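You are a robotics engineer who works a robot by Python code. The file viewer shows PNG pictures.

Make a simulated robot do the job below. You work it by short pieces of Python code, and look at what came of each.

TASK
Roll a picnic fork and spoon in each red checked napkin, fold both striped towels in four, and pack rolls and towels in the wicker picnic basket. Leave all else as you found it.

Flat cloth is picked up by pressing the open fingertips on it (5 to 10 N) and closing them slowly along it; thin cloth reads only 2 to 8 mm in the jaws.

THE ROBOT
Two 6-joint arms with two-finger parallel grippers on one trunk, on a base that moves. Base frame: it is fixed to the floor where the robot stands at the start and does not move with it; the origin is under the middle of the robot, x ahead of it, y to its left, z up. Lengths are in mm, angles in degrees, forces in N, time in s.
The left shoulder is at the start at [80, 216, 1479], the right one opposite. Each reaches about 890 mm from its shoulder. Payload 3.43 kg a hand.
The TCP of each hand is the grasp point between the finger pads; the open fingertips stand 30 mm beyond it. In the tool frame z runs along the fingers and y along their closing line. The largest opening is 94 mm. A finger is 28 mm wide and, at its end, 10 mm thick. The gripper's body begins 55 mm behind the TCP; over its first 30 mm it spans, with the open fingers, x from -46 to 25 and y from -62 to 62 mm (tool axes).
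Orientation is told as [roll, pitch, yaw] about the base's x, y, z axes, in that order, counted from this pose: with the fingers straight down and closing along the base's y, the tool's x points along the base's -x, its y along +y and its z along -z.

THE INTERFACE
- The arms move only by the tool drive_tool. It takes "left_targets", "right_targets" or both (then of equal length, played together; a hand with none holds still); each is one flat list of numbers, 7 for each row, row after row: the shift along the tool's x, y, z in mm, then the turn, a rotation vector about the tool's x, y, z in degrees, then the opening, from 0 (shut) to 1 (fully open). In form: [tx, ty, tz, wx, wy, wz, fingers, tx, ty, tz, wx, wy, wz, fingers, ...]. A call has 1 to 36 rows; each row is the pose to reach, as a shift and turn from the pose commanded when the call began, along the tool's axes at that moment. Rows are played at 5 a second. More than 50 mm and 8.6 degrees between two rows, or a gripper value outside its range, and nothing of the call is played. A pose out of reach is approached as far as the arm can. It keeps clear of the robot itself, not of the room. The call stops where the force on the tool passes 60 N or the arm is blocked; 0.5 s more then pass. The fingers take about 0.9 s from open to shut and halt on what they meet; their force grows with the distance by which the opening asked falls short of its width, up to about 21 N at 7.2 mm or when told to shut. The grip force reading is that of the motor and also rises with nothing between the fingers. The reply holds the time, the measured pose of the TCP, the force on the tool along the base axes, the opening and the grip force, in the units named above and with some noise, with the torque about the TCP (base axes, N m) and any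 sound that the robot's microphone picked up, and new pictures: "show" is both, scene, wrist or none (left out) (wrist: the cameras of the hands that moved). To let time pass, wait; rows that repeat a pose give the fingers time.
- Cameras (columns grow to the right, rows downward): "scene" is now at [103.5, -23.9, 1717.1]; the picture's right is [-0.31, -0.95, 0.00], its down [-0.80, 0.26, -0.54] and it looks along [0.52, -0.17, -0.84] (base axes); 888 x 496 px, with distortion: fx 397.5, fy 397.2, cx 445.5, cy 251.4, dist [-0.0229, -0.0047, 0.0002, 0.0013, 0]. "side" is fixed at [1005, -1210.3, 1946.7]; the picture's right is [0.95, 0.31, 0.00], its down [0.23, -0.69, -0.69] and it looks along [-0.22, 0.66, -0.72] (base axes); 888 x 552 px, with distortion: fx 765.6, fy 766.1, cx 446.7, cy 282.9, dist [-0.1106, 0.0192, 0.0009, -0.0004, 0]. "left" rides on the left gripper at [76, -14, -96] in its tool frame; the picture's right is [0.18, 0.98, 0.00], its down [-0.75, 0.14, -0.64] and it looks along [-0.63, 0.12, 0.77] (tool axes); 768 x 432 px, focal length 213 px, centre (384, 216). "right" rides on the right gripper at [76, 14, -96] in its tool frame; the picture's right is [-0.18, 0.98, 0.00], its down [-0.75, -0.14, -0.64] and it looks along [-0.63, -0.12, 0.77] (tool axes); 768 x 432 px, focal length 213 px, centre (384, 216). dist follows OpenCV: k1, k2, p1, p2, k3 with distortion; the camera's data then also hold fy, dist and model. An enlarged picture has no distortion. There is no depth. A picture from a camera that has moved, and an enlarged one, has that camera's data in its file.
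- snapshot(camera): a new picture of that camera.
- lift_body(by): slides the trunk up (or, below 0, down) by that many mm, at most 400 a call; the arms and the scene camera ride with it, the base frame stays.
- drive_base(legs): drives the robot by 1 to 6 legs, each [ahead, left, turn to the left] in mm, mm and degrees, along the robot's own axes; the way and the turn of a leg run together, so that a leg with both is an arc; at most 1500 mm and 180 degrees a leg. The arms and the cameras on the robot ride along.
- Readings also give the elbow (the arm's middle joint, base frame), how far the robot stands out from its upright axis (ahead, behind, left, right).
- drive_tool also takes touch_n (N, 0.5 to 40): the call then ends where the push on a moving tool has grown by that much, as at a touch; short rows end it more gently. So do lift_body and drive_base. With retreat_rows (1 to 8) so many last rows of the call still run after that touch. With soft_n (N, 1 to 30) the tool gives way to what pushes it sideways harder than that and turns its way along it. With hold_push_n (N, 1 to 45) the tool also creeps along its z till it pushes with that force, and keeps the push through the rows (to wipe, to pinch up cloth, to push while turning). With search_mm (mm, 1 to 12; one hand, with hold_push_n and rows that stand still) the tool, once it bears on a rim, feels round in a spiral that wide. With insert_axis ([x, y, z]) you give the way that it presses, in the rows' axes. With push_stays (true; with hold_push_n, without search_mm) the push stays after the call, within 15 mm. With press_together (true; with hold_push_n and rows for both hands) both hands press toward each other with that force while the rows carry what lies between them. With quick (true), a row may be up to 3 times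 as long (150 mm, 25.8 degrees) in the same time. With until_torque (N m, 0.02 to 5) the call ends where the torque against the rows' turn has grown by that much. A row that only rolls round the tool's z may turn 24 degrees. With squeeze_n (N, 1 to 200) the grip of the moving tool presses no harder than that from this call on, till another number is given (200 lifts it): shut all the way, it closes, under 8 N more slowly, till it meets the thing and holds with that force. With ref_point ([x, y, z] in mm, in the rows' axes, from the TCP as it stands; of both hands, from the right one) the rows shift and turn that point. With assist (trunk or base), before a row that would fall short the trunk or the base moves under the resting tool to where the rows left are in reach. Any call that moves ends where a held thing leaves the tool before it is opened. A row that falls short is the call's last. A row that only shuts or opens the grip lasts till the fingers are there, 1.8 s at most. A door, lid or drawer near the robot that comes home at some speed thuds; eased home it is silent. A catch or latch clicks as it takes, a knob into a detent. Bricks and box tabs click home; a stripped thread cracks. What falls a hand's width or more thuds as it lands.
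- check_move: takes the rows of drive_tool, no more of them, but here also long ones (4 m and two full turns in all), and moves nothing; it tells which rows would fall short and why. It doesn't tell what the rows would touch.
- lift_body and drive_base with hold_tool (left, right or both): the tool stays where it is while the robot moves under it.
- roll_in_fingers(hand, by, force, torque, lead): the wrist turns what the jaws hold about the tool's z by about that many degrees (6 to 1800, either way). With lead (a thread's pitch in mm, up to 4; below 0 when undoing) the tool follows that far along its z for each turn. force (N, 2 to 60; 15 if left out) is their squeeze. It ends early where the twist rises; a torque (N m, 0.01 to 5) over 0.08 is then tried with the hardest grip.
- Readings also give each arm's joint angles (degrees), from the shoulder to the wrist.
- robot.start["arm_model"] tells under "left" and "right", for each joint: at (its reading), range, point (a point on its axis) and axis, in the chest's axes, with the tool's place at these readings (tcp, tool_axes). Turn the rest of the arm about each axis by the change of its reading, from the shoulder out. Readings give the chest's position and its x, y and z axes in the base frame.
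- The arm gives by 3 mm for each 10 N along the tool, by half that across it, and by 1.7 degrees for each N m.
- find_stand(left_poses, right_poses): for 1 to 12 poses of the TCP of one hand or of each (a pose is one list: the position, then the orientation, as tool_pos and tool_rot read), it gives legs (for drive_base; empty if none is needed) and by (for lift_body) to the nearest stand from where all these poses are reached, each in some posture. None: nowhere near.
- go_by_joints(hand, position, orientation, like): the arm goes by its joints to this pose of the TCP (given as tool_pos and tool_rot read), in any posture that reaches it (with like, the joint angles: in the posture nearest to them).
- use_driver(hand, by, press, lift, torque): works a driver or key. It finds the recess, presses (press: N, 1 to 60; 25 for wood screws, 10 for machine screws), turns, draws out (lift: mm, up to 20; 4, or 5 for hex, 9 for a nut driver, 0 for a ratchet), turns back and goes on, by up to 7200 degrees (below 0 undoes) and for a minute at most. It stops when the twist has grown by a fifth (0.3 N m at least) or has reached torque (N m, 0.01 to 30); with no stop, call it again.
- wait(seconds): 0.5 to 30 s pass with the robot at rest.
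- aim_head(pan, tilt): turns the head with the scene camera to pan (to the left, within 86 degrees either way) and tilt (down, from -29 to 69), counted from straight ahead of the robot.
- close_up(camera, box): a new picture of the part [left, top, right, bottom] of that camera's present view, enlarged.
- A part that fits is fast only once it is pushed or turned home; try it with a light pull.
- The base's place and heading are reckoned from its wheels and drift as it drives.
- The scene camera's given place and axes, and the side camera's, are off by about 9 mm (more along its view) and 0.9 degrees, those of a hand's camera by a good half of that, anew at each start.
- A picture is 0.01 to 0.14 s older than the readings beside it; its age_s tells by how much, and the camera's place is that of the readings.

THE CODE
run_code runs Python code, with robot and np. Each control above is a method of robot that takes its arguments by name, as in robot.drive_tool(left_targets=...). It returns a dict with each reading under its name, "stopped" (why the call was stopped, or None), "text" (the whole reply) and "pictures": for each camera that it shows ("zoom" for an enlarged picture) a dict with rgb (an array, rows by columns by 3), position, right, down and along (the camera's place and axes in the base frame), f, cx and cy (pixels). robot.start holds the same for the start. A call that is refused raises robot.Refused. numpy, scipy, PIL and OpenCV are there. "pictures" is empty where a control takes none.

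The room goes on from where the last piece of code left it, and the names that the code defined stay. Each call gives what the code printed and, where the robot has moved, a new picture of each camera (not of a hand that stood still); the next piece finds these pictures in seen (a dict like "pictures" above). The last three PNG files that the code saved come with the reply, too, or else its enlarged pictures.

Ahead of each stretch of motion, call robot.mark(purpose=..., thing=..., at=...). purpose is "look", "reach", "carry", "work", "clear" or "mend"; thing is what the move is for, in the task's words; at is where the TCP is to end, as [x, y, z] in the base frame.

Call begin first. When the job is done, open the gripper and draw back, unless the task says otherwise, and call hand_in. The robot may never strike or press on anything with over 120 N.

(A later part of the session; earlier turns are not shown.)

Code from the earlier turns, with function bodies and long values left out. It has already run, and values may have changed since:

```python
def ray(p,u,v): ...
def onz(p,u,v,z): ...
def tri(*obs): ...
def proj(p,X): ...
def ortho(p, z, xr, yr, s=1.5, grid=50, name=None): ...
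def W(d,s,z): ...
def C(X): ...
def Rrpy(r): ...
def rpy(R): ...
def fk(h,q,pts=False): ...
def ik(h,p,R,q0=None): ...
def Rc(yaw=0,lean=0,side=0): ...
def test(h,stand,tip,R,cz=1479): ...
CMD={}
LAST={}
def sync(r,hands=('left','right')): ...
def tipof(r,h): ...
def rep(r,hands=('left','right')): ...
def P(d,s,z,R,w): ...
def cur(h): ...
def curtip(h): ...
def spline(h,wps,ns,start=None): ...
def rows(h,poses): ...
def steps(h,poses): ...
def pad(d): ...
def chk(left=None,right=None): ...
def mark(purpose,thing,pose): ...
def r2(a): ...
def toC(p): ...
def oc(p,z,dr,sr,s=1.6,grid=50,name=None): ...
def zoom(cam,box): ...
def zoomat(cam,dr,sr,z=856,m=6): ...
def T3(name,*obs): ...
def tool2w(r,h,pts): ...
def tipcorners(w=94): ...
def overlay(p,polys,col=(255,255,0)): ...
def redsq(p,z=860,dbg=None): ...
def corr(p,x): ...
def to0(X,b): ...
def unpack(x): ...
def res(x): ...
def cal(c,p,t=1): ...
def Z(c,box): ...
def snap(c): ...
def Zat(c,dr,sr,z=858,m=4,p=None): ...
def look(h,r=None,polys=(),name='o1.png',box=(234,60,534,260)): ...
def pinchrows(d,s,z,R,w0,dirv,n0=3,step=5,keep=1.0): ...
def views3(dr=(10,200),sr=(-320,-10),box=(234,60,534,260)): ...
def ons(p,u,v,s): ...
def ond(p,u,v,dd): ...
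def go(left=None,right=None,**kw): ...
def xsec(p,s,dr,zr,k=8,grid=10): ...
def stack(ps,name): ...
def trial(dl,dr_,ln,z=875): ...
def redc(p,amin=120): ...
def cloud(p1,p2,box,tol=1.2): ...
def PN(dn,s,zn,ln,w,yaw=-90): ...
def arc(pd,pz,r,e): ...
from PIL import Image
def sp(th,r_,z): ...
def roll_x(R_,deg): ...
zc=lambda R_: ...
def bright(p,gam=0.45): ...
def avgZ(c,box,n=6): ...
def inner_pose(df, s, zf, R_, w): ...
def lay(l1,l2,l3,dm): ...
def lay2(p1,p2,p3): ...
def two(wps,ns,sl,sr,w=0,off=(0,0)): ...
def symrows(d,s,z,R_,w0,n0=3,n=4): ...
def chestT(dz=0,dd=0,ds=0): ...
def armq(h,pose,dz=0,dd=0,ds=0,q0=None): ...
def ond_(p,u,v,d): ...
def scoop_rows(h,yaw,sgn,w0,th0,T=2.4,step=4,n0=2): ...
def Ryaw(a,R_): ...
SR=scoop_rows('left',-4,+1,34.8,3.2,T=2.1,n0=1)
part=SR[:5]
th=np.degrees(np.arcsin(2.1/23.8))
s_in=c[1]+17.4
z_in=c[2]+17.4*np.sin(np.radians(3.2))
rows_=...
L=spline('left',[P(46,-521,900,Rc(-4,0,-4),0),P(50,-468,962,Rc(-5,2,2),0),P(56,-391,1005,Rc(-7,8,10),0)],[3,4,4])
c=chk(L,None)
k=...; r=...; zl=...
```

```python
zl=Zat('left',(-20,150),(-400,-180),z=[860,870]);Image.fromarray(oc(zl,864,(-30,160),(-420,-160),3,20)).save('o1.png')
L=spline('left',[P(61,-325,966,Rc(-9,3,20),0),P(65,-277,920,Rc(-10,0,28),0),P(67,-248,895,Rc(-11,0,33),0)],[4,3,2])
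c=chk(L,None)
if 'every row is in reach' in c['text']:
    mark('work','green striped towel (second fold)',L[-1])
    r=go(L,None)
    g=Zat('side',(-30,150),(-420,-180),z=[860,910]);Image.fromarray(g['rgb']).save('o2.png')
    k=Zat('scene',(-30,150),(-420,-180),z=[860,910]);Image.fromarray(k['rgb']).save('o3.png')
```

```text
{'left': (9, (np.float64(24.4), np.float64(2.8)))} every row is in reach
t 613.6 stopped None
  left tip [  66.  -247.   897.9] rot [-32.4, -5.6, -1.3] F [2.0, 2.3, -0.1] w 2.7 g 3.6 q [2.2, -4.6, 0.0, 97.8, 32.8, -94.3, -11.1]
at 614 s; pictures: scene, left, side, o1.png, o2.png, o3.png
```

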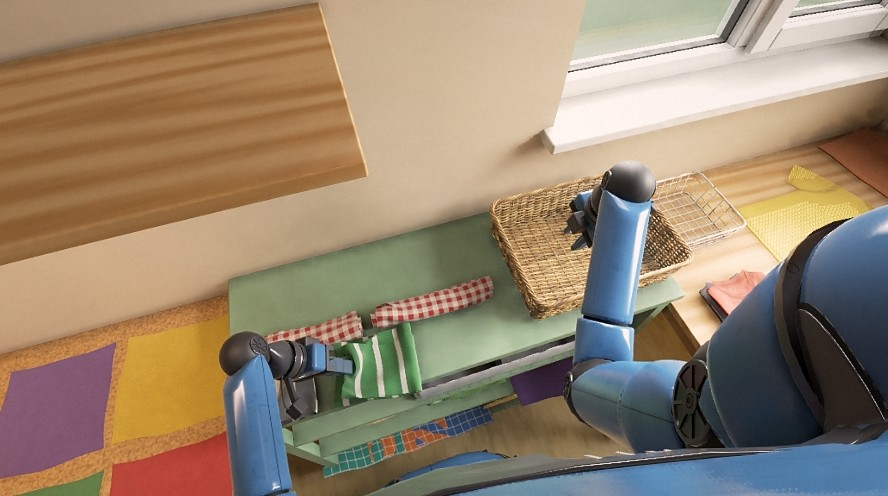

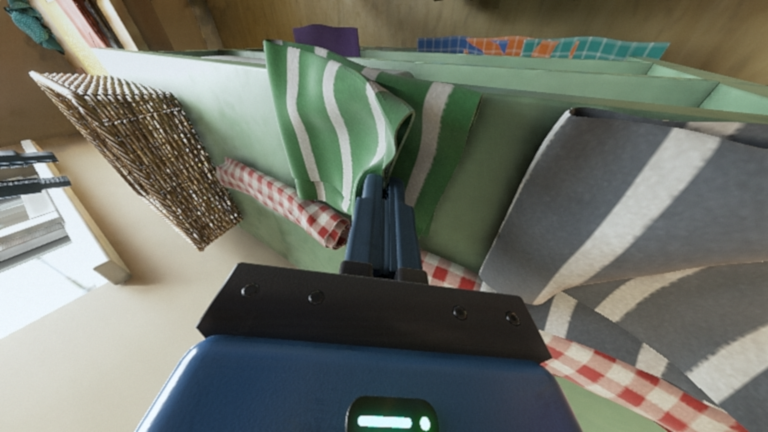

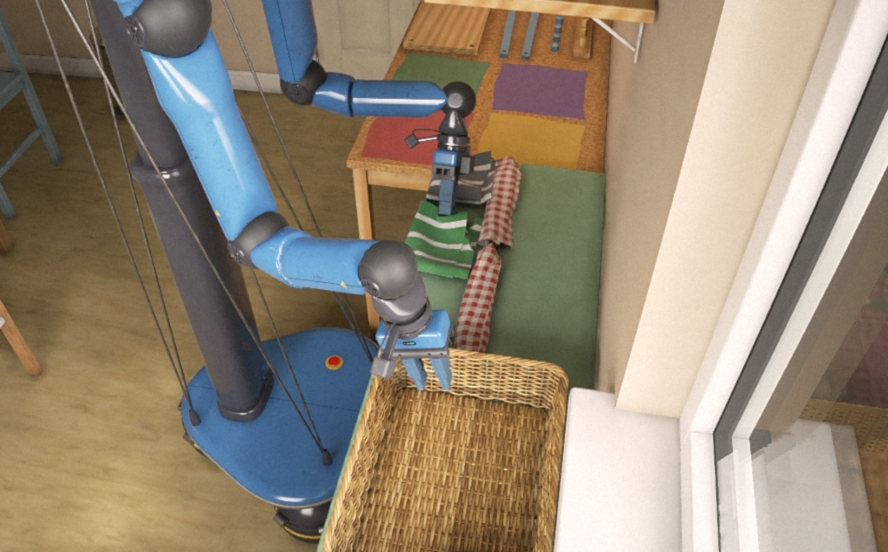

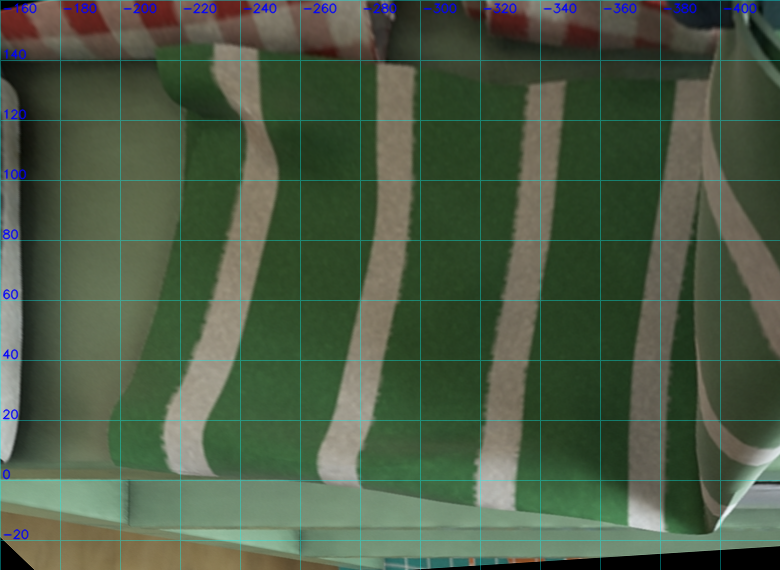

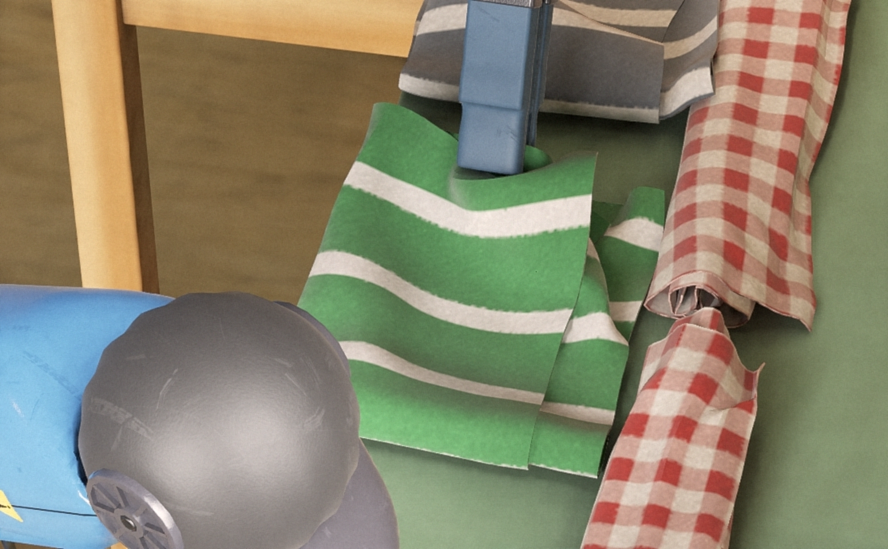

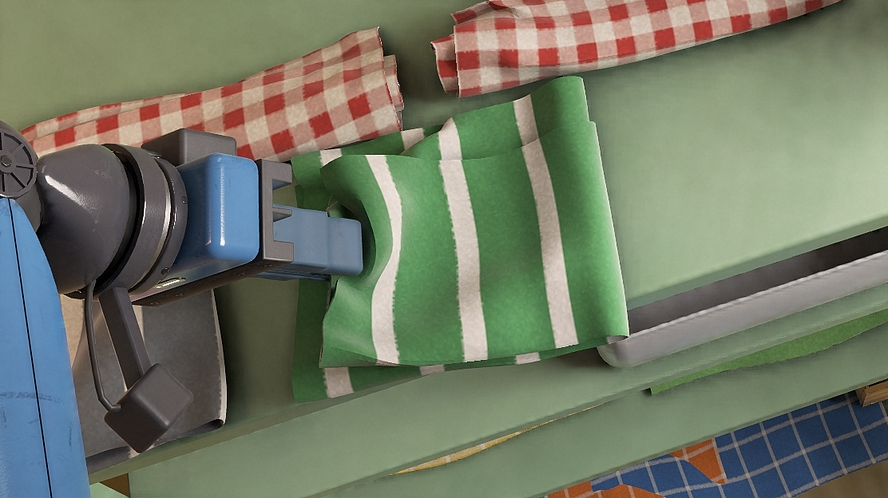

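```python
T3('near corner',(g,374,104),(k,321,366))
T3('far corner',(g,597,152),(k,321,168))
T3('fold far L4',(g,528,468),(k,595,122))
T3('fold far L2',(g,598,476),(k,583,78))
print(C(onz(k,292,401,868)),C(onz(k,292,160,868)),C(onz(k,628,336,865)))
```

```text
near corner [   7.3 -226.   905.7] [0.6, 0.6]
far corner [ 110.4 -244.6  909.9] [0.4, 0.4]
fold far L4 [ 107.  -396.9  866.2] [0.4, 0.4]
fold far L2 [ 136.1 -397.2  866.9] [0.8, 0.8]
[   4.7 -202.   868. ] [ 137.8 -223.2  868. ] [ -17.2 -381.9  865. ]
at 614 s; pictures: none, as the robot has not moved
```

```python
Rf=Rc(-12,0,36)
L=spline('left',[P(70,-230,880,Rf,0)],[3])
mark('work','green striped towel (second fold)',L[-1])
r=go(L,None)
L=[P(70,-230,880,Rf,13)]*2+spline('left',[P(72,-218,888,Rf,13),P(72,-200,912,Rc(-14,0,32),14),P(66,-195,940,Rc(-25,0,22),18)],[2,2,3],start=P(70,-230,880,Rf,13))
mark('clear','green striped towel (let go)',L[-1])
r=go(L,None)
g=Zat('side',(-30,150),(-420,-180),z=[860,910]);Image.fromarray(g['rgb']).save('o2.png')
k=Zat('scene',(-30,150),(-420,-180),z=[860,910]);Image.fromarray(k['rgb']).save('o3.png')
zl=Z('left',(200,20,560,260));Image.fromarray(zl['rgb']).save('o1.png')
```

```text
t 614.6 stopped None
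  left tip [  69.3 -228.7  883.6] rot [-35.2, -6.9, -1.8] F [2.3, 2.2, -0.4] w 2.9 g 3.7 q [7.1, -3.5, 0.0, 92.9, 35.5, -93.9, -18.3]
t 617.3 stopped None
  left tip [  65.2 -194.4  942.9] rot [-19.8, -8.9, -15.7] F [0.8, 0.8, -0.5] w 17.7 g 0.0 q [4.3, -4.2, 0.0, 109.3, 22.4, -105.8, -23.8]
at 617 s; pictures: scene, left, side, o2.png, o3.png, o1.png
```

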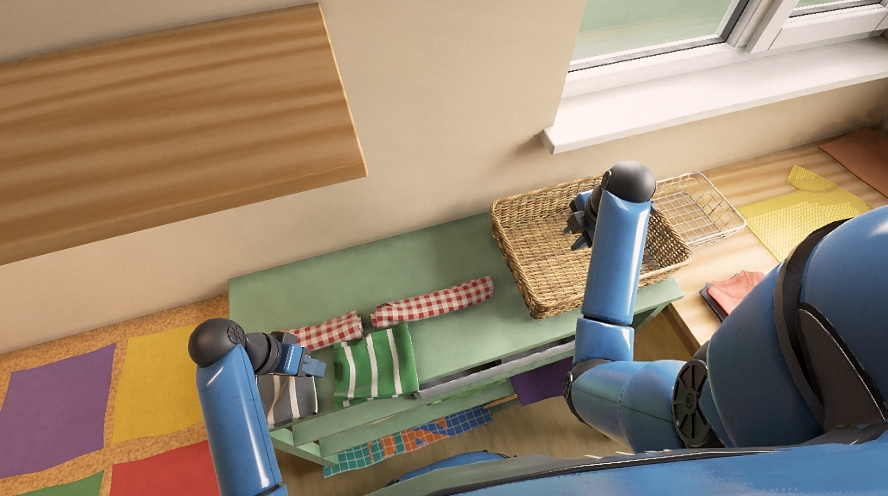

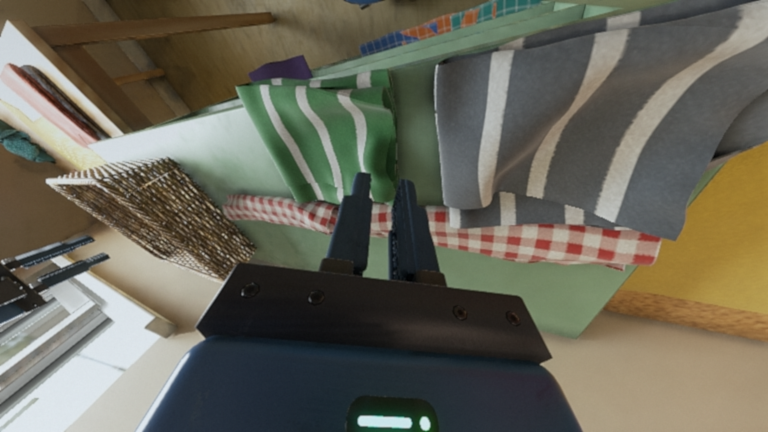

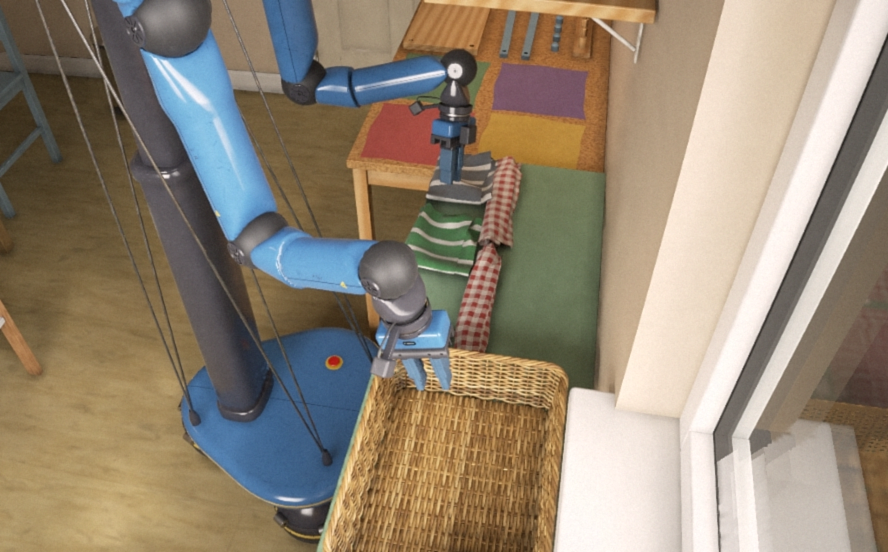

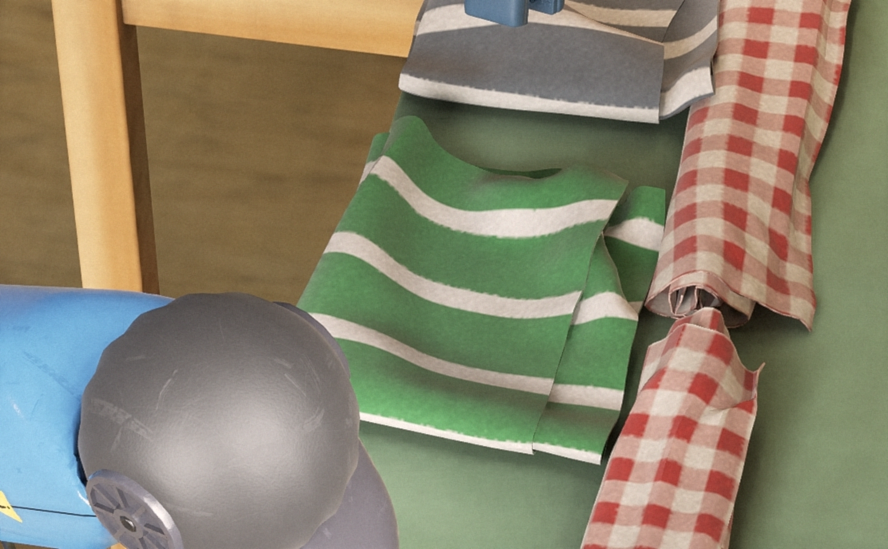

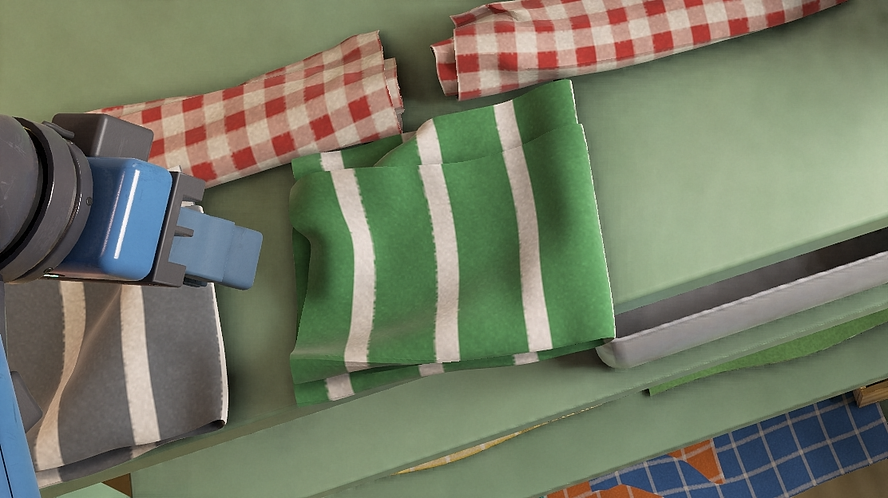

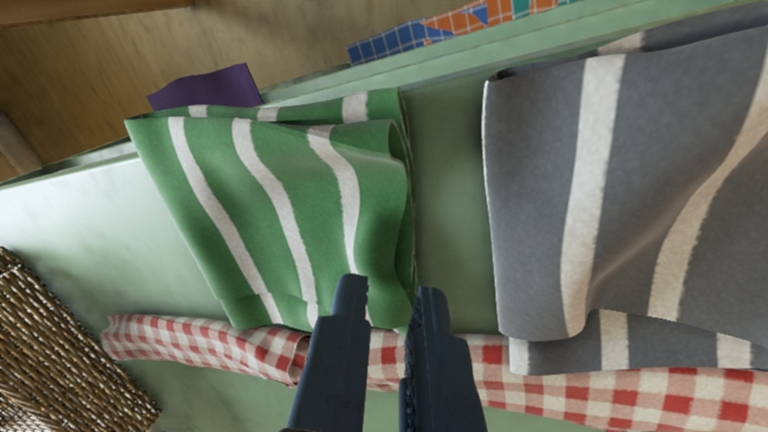

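```python
g=avgZ('side',[455,212,490,240],4);Image.fromarray(g['rgb']).save('o1.png')
k=avgZ('scene',[325,325,385,365],4);Image.fromarray(k['rgb']).save('o2.png')
zl=avgZ('left',(320,140,410,215),4);Image.fromarray(bright(zl,0.6)).save('o3.png')
```

```text
at 617 s; pictures: o1.png, o2.png, o3.png
```

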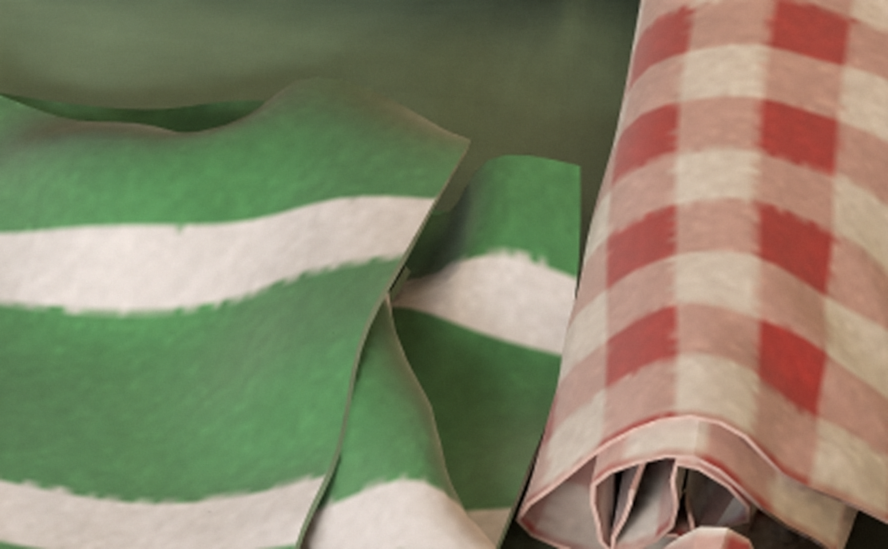

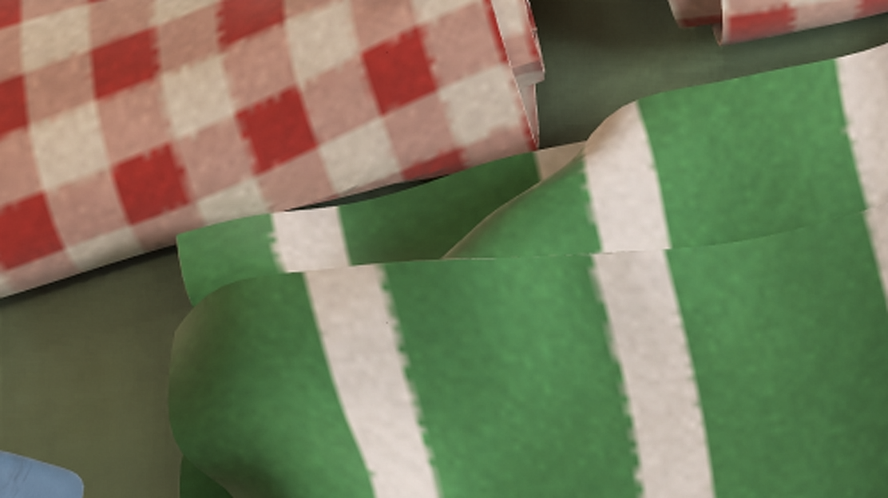

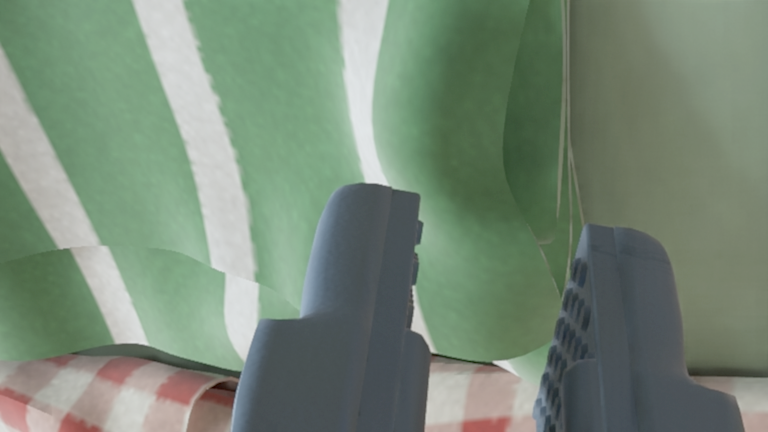

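```python
print({k_:v for k_,v in LAST.items() if k_ not in ('pictures','text')})
sc=snap('scene');pl=snap('left');pr=snap('right')
k=Z('scene',[480,150,800,496]);Image.fromarray(bright(k,0.7)).save('o1.png')
zl=Z('left',[0,0,300,170]);Image.fromarray(bright(zl,0.7)).save('o2.png')
Image.fromarray(pr['rgb']).save('o3.png')
```

```text
{'stopped': None, 'time_s': 617.3, 'left_tool_pos': [624.2, -2.3, 970.8], 'left_tool_rot': [-19.8, -8.9, -15.7], 'left_ft_force': [0.8, 0.8, -0.5], 'left_moment': [-0.28, -0.01, 0.13], 'left_width': 17.7, 'left_grasp_force': 0.0, 'left_joint angles': [4.3, -4.2, 0.0, 109.3, 22.4, -105.8, -23.8], 'left_elbow': [305.0, 4.0, 1115.0], 'right_tool_pos': [775.1, -574.8, 1056.4], 'right_tool_rot': [-14.5, 0.2, 97.9], 'right_ft_force': [0.7, -1.7, -0.2], 'right_moment': [0.27, 0.23, -0.02], 'right_width': 27.9, 'right_grasp_force': 0.0, 'right_joint angles': [31.3, 10.8, 0.0, 108.9, 7.6, -106.9, -117.9], 'right_elbow': [453.0, -466.0, 1130.0], 'trunk travel left (down, up)': [-810.0, 30.0], 'robot x, y, heading': [247.9, -222.4, 8.0], 'stands out': [500.0, 400.0, 360.0, 530.0], 'chest position': [247.3, -223.4, 1478.7], 'chest axes': [[0.9896, 0.1439, -0.0001], [-0.1439, 0.9896, 0.0001], [0.0001, -0.0001, 1.0]], 'head pan, tilt': [-18.0, 57.1], "left joints allow a turn about the tool's z of": [140.0, -190.0], "right joints allow a turn about the tool's z of": [290.0, -50.0], 'left_mean force': [-0.87, 0.42, 5.73], 'right_mean force': [-0.5, -0.56, 0.54], 'stopped in row 4 (right hand)': 'the held thing left the tool; the commanded pose is now the measured one', 'left_still pressing with': 18, 'stopped in row 7 (right hand)': 'the held thing left the tool; the commanded pose is now the measured one', 'stopped in row 3 (right hand)': 'the held thing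 left the tool; the commanded pose is now the measured one', 'stopped in row 6 (left hand)': 'the held thing left the tool; the commanded pose is now the measured one'}
at 617 s; pictures: o1.png, o2.png, o3.png
```

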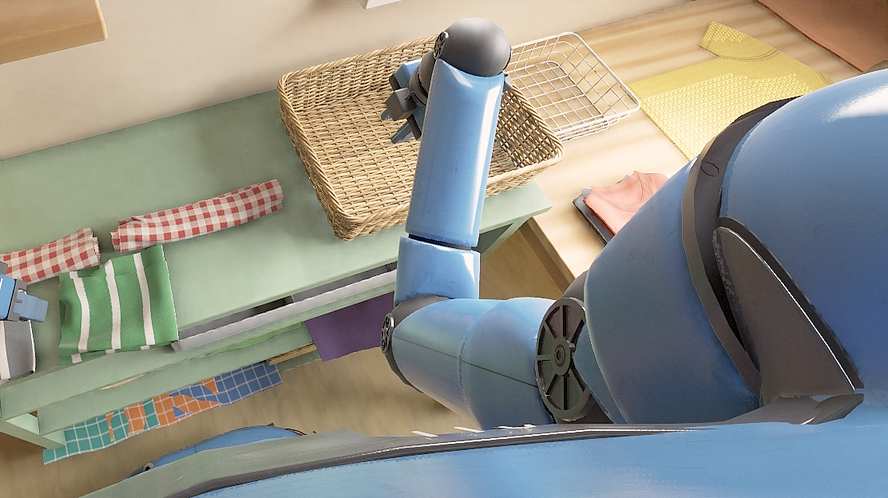

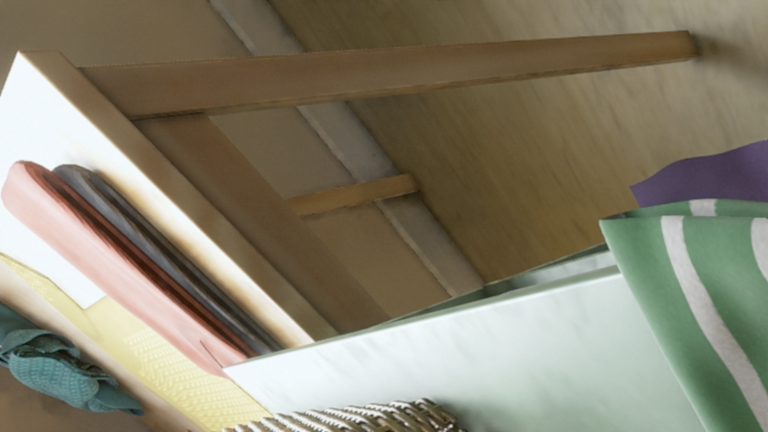

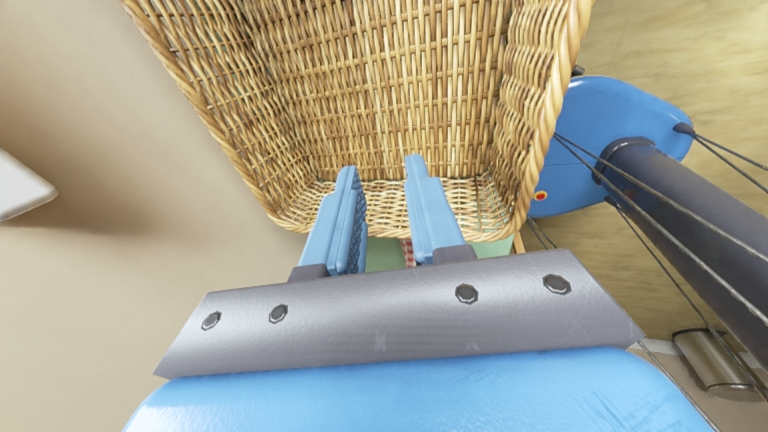

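```python
print('leg foot',C(onz(zl,694,33,0)),C(onz(zl,694,60,0)))
for z in (700,740,760,780,800):
    print(z,'corner',C(onz(zl,20,52,z)),'edge(scene)',C(onz(k,533,218,z)),C(onz(k,578,280,z)),'edge(left)',C(onz(zl,315,340,z)))
# base outline from the side camera
sd=snap('side')
for uv in [(330,328),(370,345),(240,350),(190,385),(185,420),(230,470),(290,503),(330,500)]:
    print(uv,C(onz(sd,uv[0],uv[1],260)))
Image.fromarray(oc(sd,260,(-800,0),(-800,100),0.9,100)).save('o1.png')
```

```text
leg foot [ -226.1 -1059.      0. ] [ -195.8 -1084.6     0. ]
700 corner [ -299.6 -1323.5   700. ] edge(scene) [   36.9 -1121.4   700. ] [  -99.2 -1124.3   700. ] edge(left) [   11.  -1316.3   700. ]
740 corner [ -267.1 -1187.2   740. ] edge(scene) [   26.3 -1091.8   740. ] [ -104.4 -1094.7   740. ] edge(left) [    8.  -1180.7   740. ]
760 corner [ -250.9 -1119.    760. ] edge(scene) [   21. -1077.   760.] [ -107.1 -1079.8   760. ] edge(left) [    6.6 -1113.    760. ]
780 corner [ -234.6 -1050.8   780. ] edge(scene) [   15.7 -1062.2   780. ] [ -109.7 -1065.    780. ] edge(left) [    5.1 -1045.2   780. ]
800 corner [-218.4 -982.6  800. ] edge(scene) [   10.4 -1047.5   800. ] [ -112.3 -1050.1   800. ] edge(left) [   3.6 -977.4  800. ]
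(330, 328) [-306.2  -81.4  260. ]
(370, 345) [-176.1 -121.8  260. ]
(240, 350) [-536.1 -207.9  260. ]
(190, 385) [-628.8 -350.8  260. ]
(185, 420) [-596.2 -460.9  260. ]
(230, 470) [-423.3 -579.1  260. ]
(290, 503) [-246.3 -636.7  260. ]
(330, 500) [-153.1 -610.3  260. ]
at 617 s; pictures: o1.png
```

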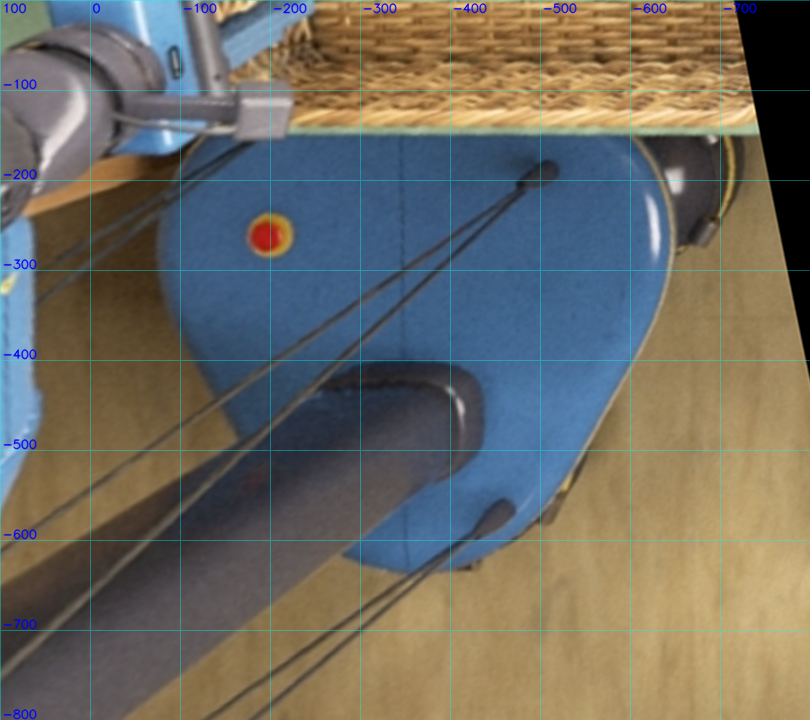

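```python
kb=Zat('scene',(40,345),(-1050,-660),z=[860,970]);gb=Zat('side',(40,345),(-1050,-660),z=[860,970])
a=oc(kb,866,(20,370),(-1080,-630),1.7,50);b=oc(gb,866,(20,370),(-1080,-630),1.7,50)
c_=oc(kb,964,(20,370),(-1080,-630),1.7,50);d_=oc(gb,964,(20,370),(-1080,-630),1.7,50)
Image.fromarray(np.hstack([a,b])).save('o1.png');Image.fromarray(np.hstack([c_,d_])).save('o2.png')
Image.fromarray(oc(pr,866,(20,370),(-1000,-630),2,50)).save('o3.png')
```

```text
at 617 s; pictures: o1.png, o2.png, o3.png
```

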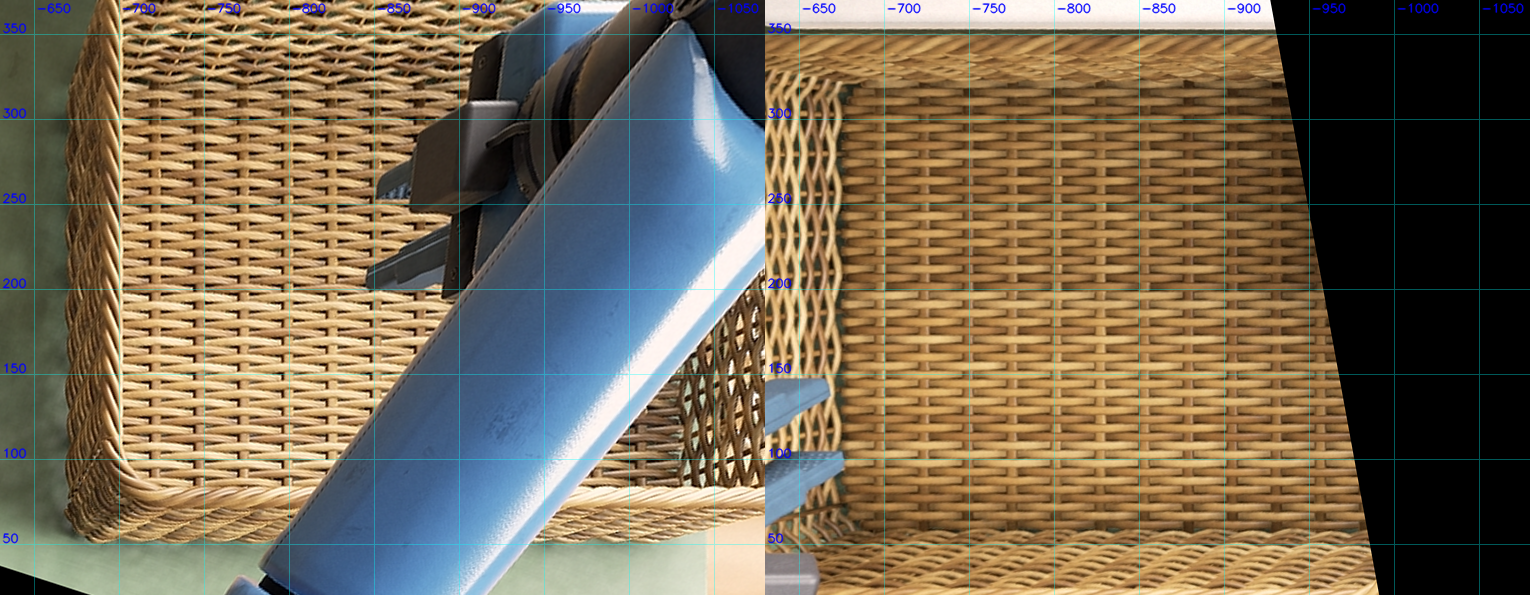

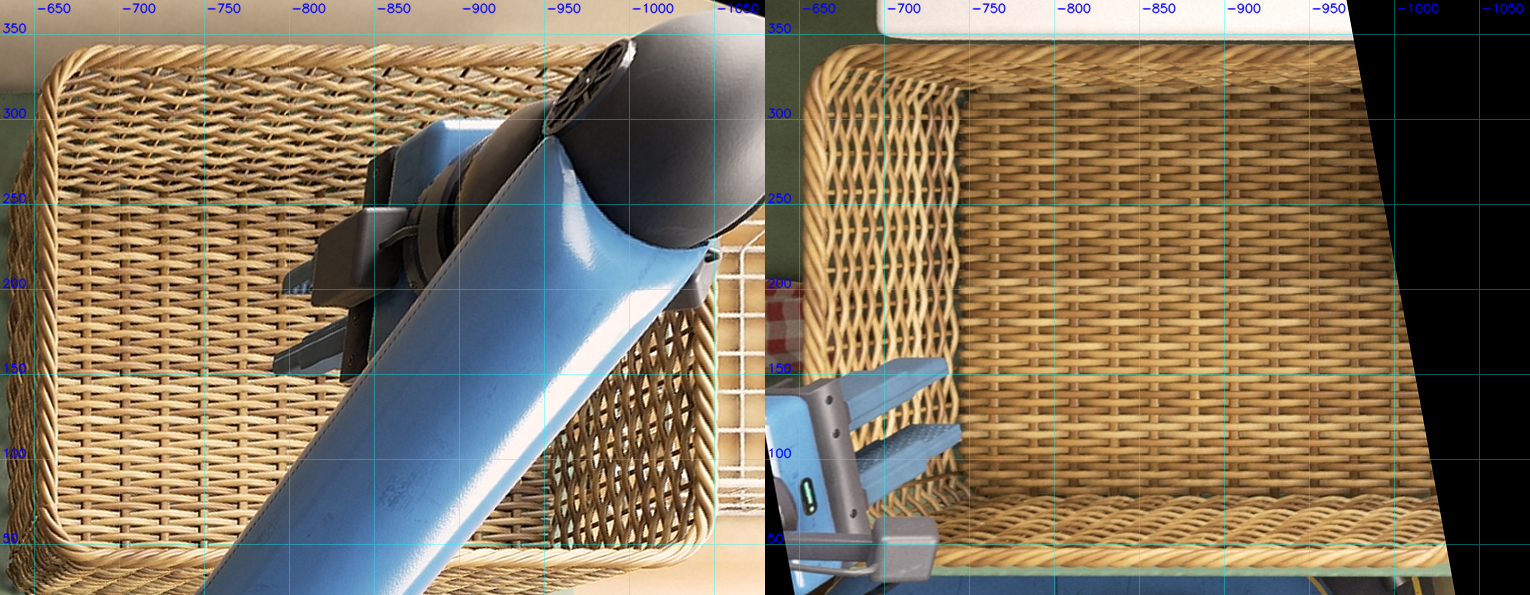

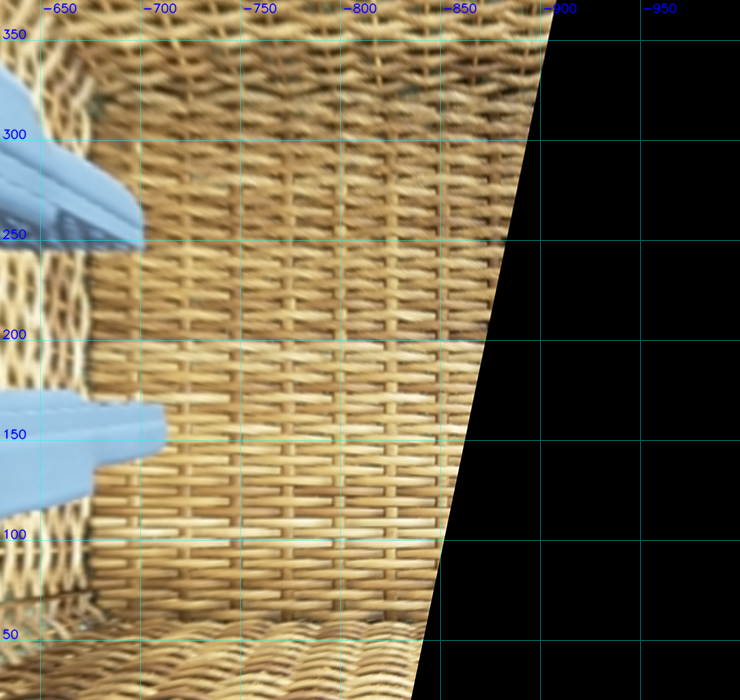

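```python
RL=Rc(-96,9);RR=Rc(84,14)
gL=P(8,-222,908,RL,34);gR=P(-8,-361,900,RR,34)
L=spline('left',[P(40,-200,945,Rc(-60,4,10),26),P(12,-218,930,Rc(-92,9,1),34),gL],[6,6,3])
R_=spline('right',[P(105,-620,1015,Rc(88,15),30),P(20,-420,955,Rc(85,14),34),P(-6,-365,920,RR,34),gR],[4,6,3,2])
c=chk(L,R_)
for h,p in (('left',P(10,-222,864,RL,34)),('right',P(-6,-361,862,RR,34)),('left',P(-10,-222,900,RL,34)),('right',P(-20,-361,900,Rc(84,20),34))):
    q,e,pts=armq(h,p);print(h,np.round(q),round(e,1),np.round(pts[-2]))
if 'every row is in reach' in c['text']:
    mark('reach','folded green towel (near side)',gL)
    r=go(L,R_)
    zl=Z('left',(270,70,500,240));zr=Z('right',(270,70,500,240))
    Image.fromarray(np.hstack([zl['rgb'],zr['rgb']])).save('o1.png')
    g=Zat('side',(-40,60),(-390,-195),z=[855,905]);Image.fromarray(g['rgb']).save('o2.png')
    k=Zat('scene',(-30,60),(-390,-195),z=[855,905]);Image.fromarray(k['rgb']).save('o3.png')
```

```text
{'left': (15, (np.float64(8.9), np.float64(6.4))), 'right': (15, (np.float64(40.8), np.float64(0.5)))} every row is in reach
left [-21. -17.   0. 109.  -3. -84. -75.] 0.0 [ -27. -222. 1096.]
right [-46. -12.   0. 103. -10. -82. -37.] 0.0 [ -63. -361. 1090.]
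left [-23. -20.   0. 118.  -3. -89. -74.] 0.0 [ -47. -222. 1132.]
right [-52. -16.   0. 112. -16. -85. -32.] 0.0 [-100. -361. 1121.]
t 620.8 stopped None
  left tip [   7.2 -220.8  911.4] rot [8.6, 1.3, -88.1] F [-0.7, -0.4, -1.1] w 33.8 g 0.0 q [-21.2, -17.1, 0.0, 117.7, -3.4, -92.7, -75.7]
  right tip [  -9.6 -362.8  901.7] rot [-13.5, -1.2, 92.3] F [-0.4, -0.3, -0.3] w 34.1 g 0.0 q [-46.2, -12.1, 0.0, 111.2, -9.9, -89.8, -38.4]
at 621 s; pictures: scene, right, left, side, o1.png, o2.png, o3.png
```

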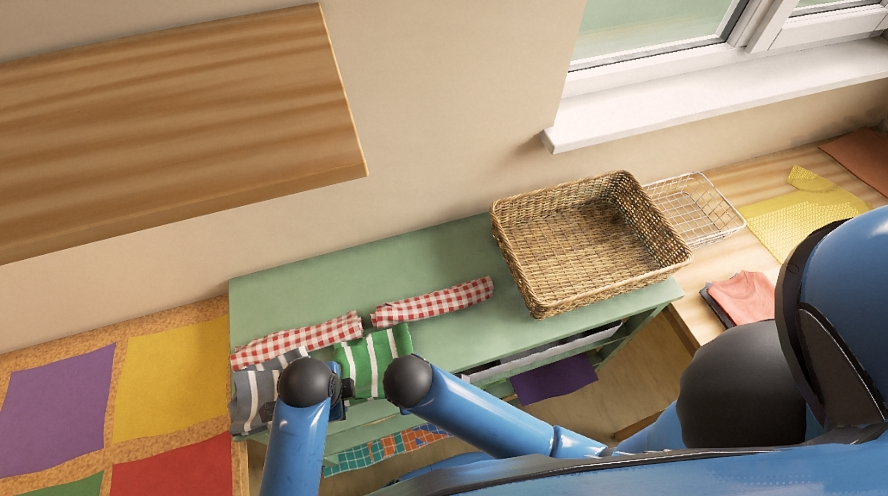

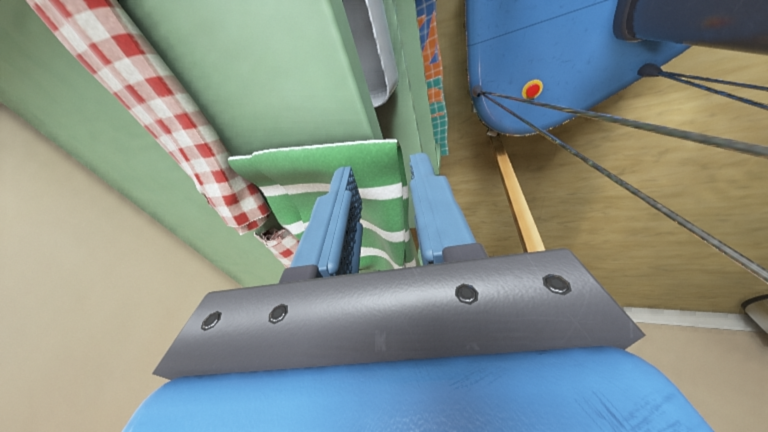

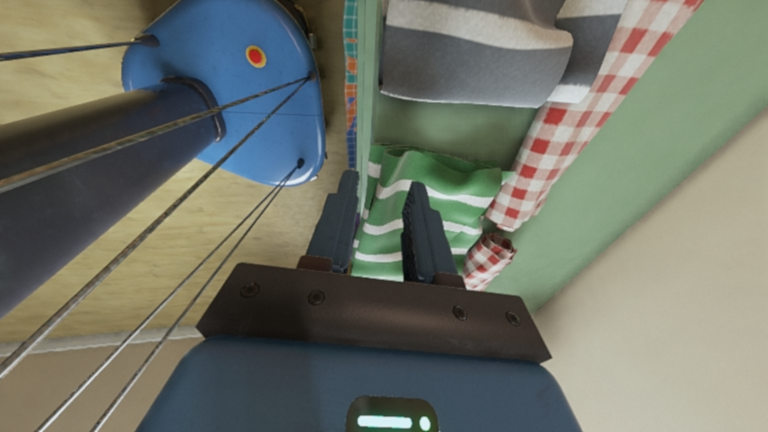

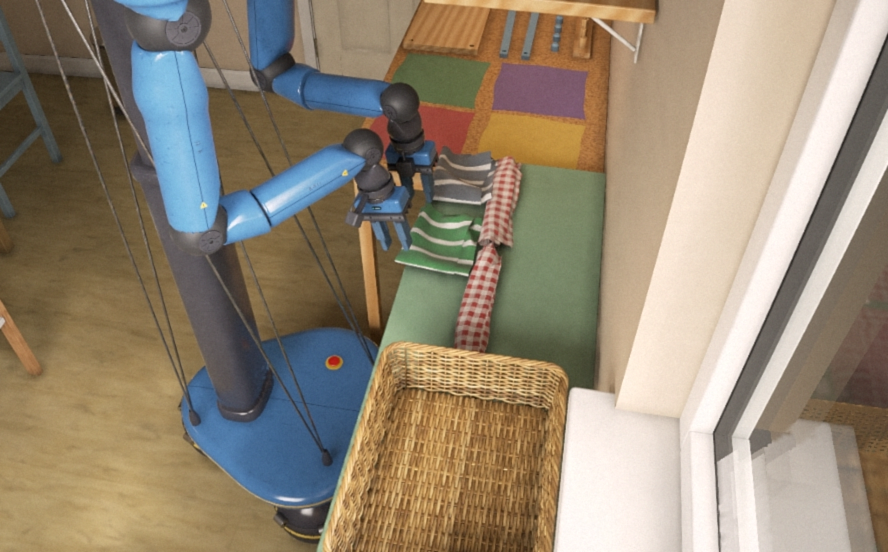

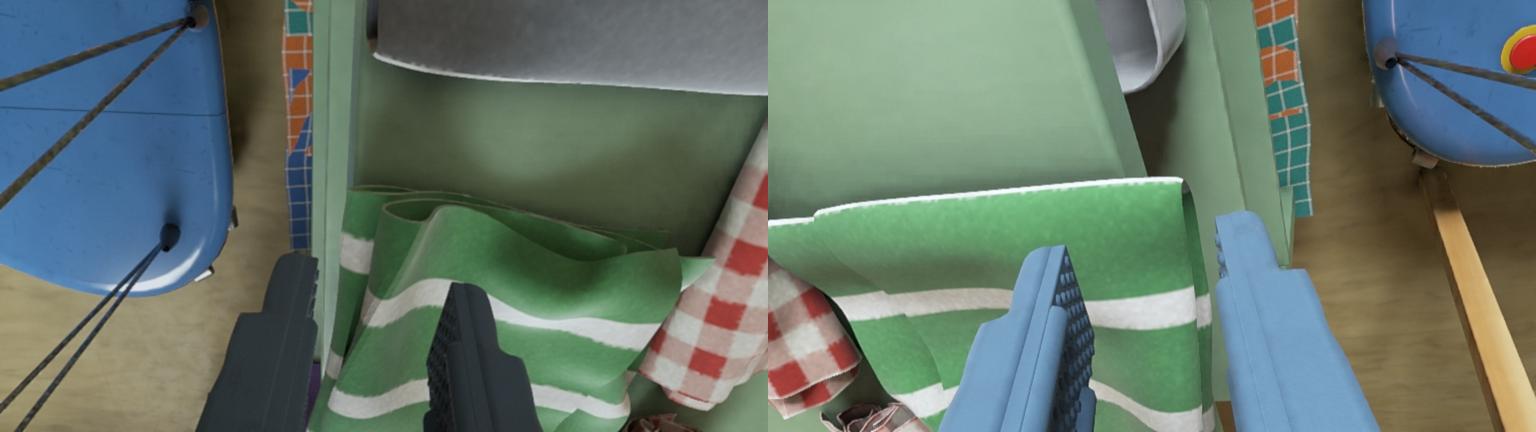

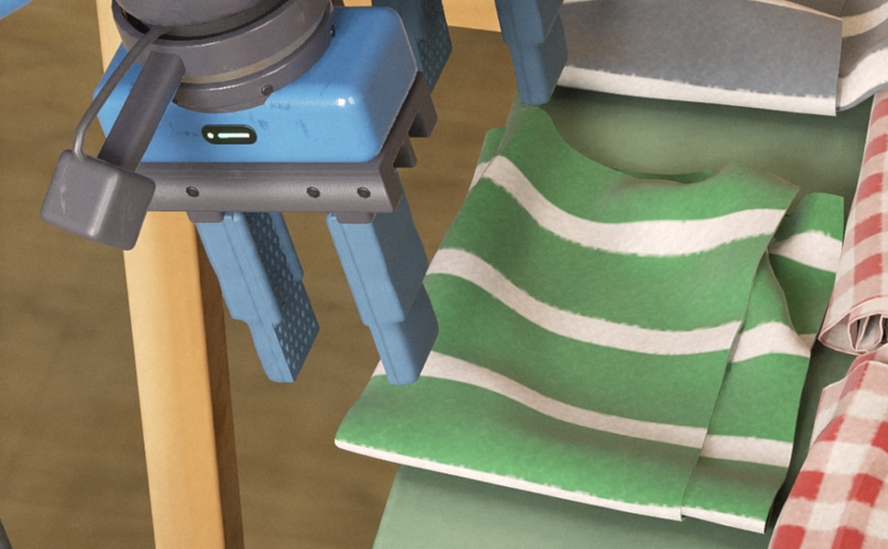

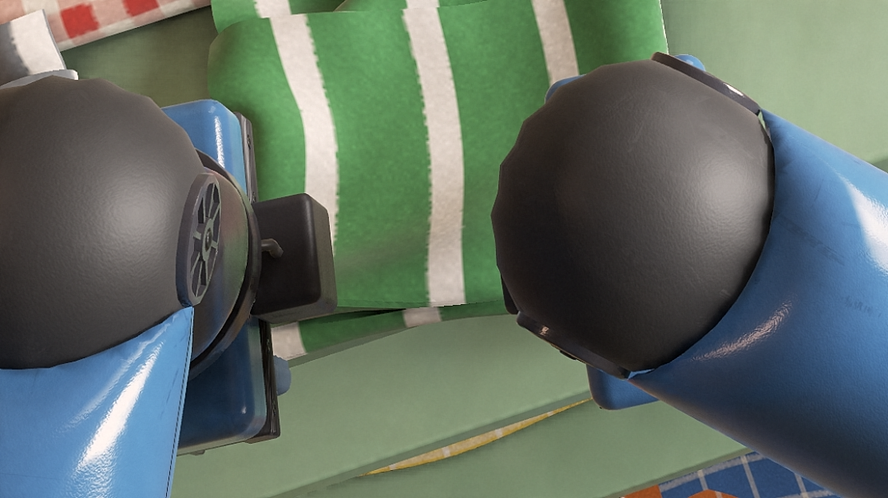

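```python
a=oc(zl,864,(-30,70),(-290,-180),5,10);b=oc(zr,862,(-40,60),(-410,-300),5,10)
Image.fromarray(np.hstack([a,b])).save('o1.png')
T3('spine near corner',(g,336,443),(zr,414,183))
T3('top loop left',(g,520,108),(zl,385,208))
T3('bottom left corner',(g,488,130),(zl,350,188))
```

```text
spine near corner [ -14.9 -372.5  867.2] [1.3, 1.3]
top loop left [  13.5 -203.5  880.6] [1.6, 1.6]
bottom left corner [   2.6 -202.9  868. ] [0.1, 0.1]
at 621 s; pictures: o1.png
```

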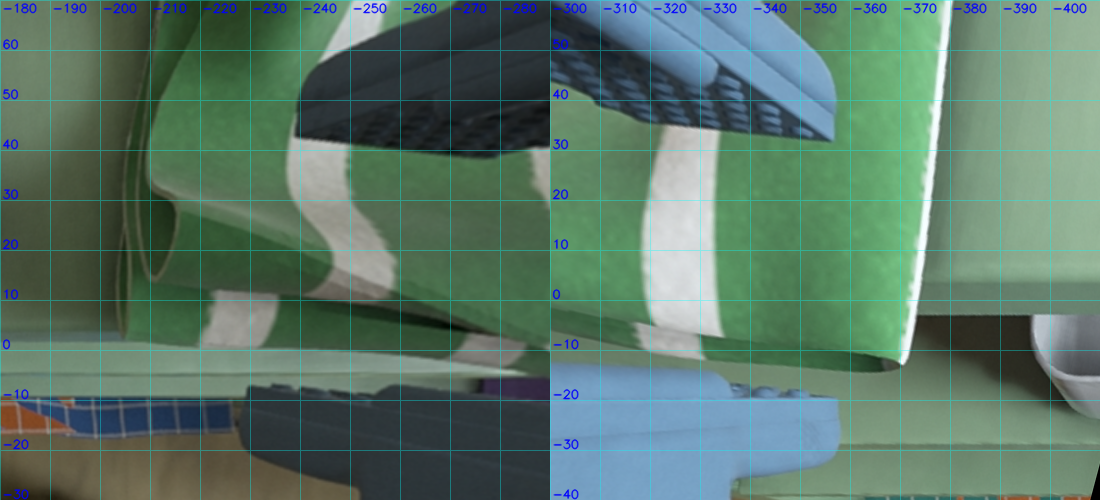

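```python
RL=Rc(-97,8);RR=Rc(84,14)
CMD['left'][2]=33.8;CMD['right'][2]=34.1
gL=inner_pose(31,-222,867,RL,33.8);gR=inner_pose(15,-357,867,RR,34.1)
L=spline('left',[gL],[5]);R_=spline('right',[gR],[5])
mark('reach','folded green towel (near side)',gL)
r=go(L,R_)
zl=Z('left',(290,100,480,240));zr=Z('right',(290,100,480,240))
Image.fromarray(np.hstack([zl['rgb'],zr['rgb']])).save('o1.png')
g=Zat('side',(-40,60),(-390,-195),z=[855,895]);Image.fromarray(g['rgb']).save('o2.png')
```

```text
t 622.3 stopped None
  left tip [  12.9 -219.2  867.7] rot [7.9, 1.4, -89.1] F [0.5, -0.5, -0.7] w 33.8 g 0.1 q [-20.2, -16.0, 0.0, 109.1, -3.1, -85.7, -77.3]
  right tip [  -3.6 -356.7  864.8] rot [-13.4, -1.2, 92.2] F [-0.7, -1.3, 0.6] w 34.1 g 0.1 q [-46.2, -10.6, 0.0, 103.3, -9.9, -83.5, -37.3]
at 622 s; pictures: scene, right, left, side, o1.png, o2.png
```

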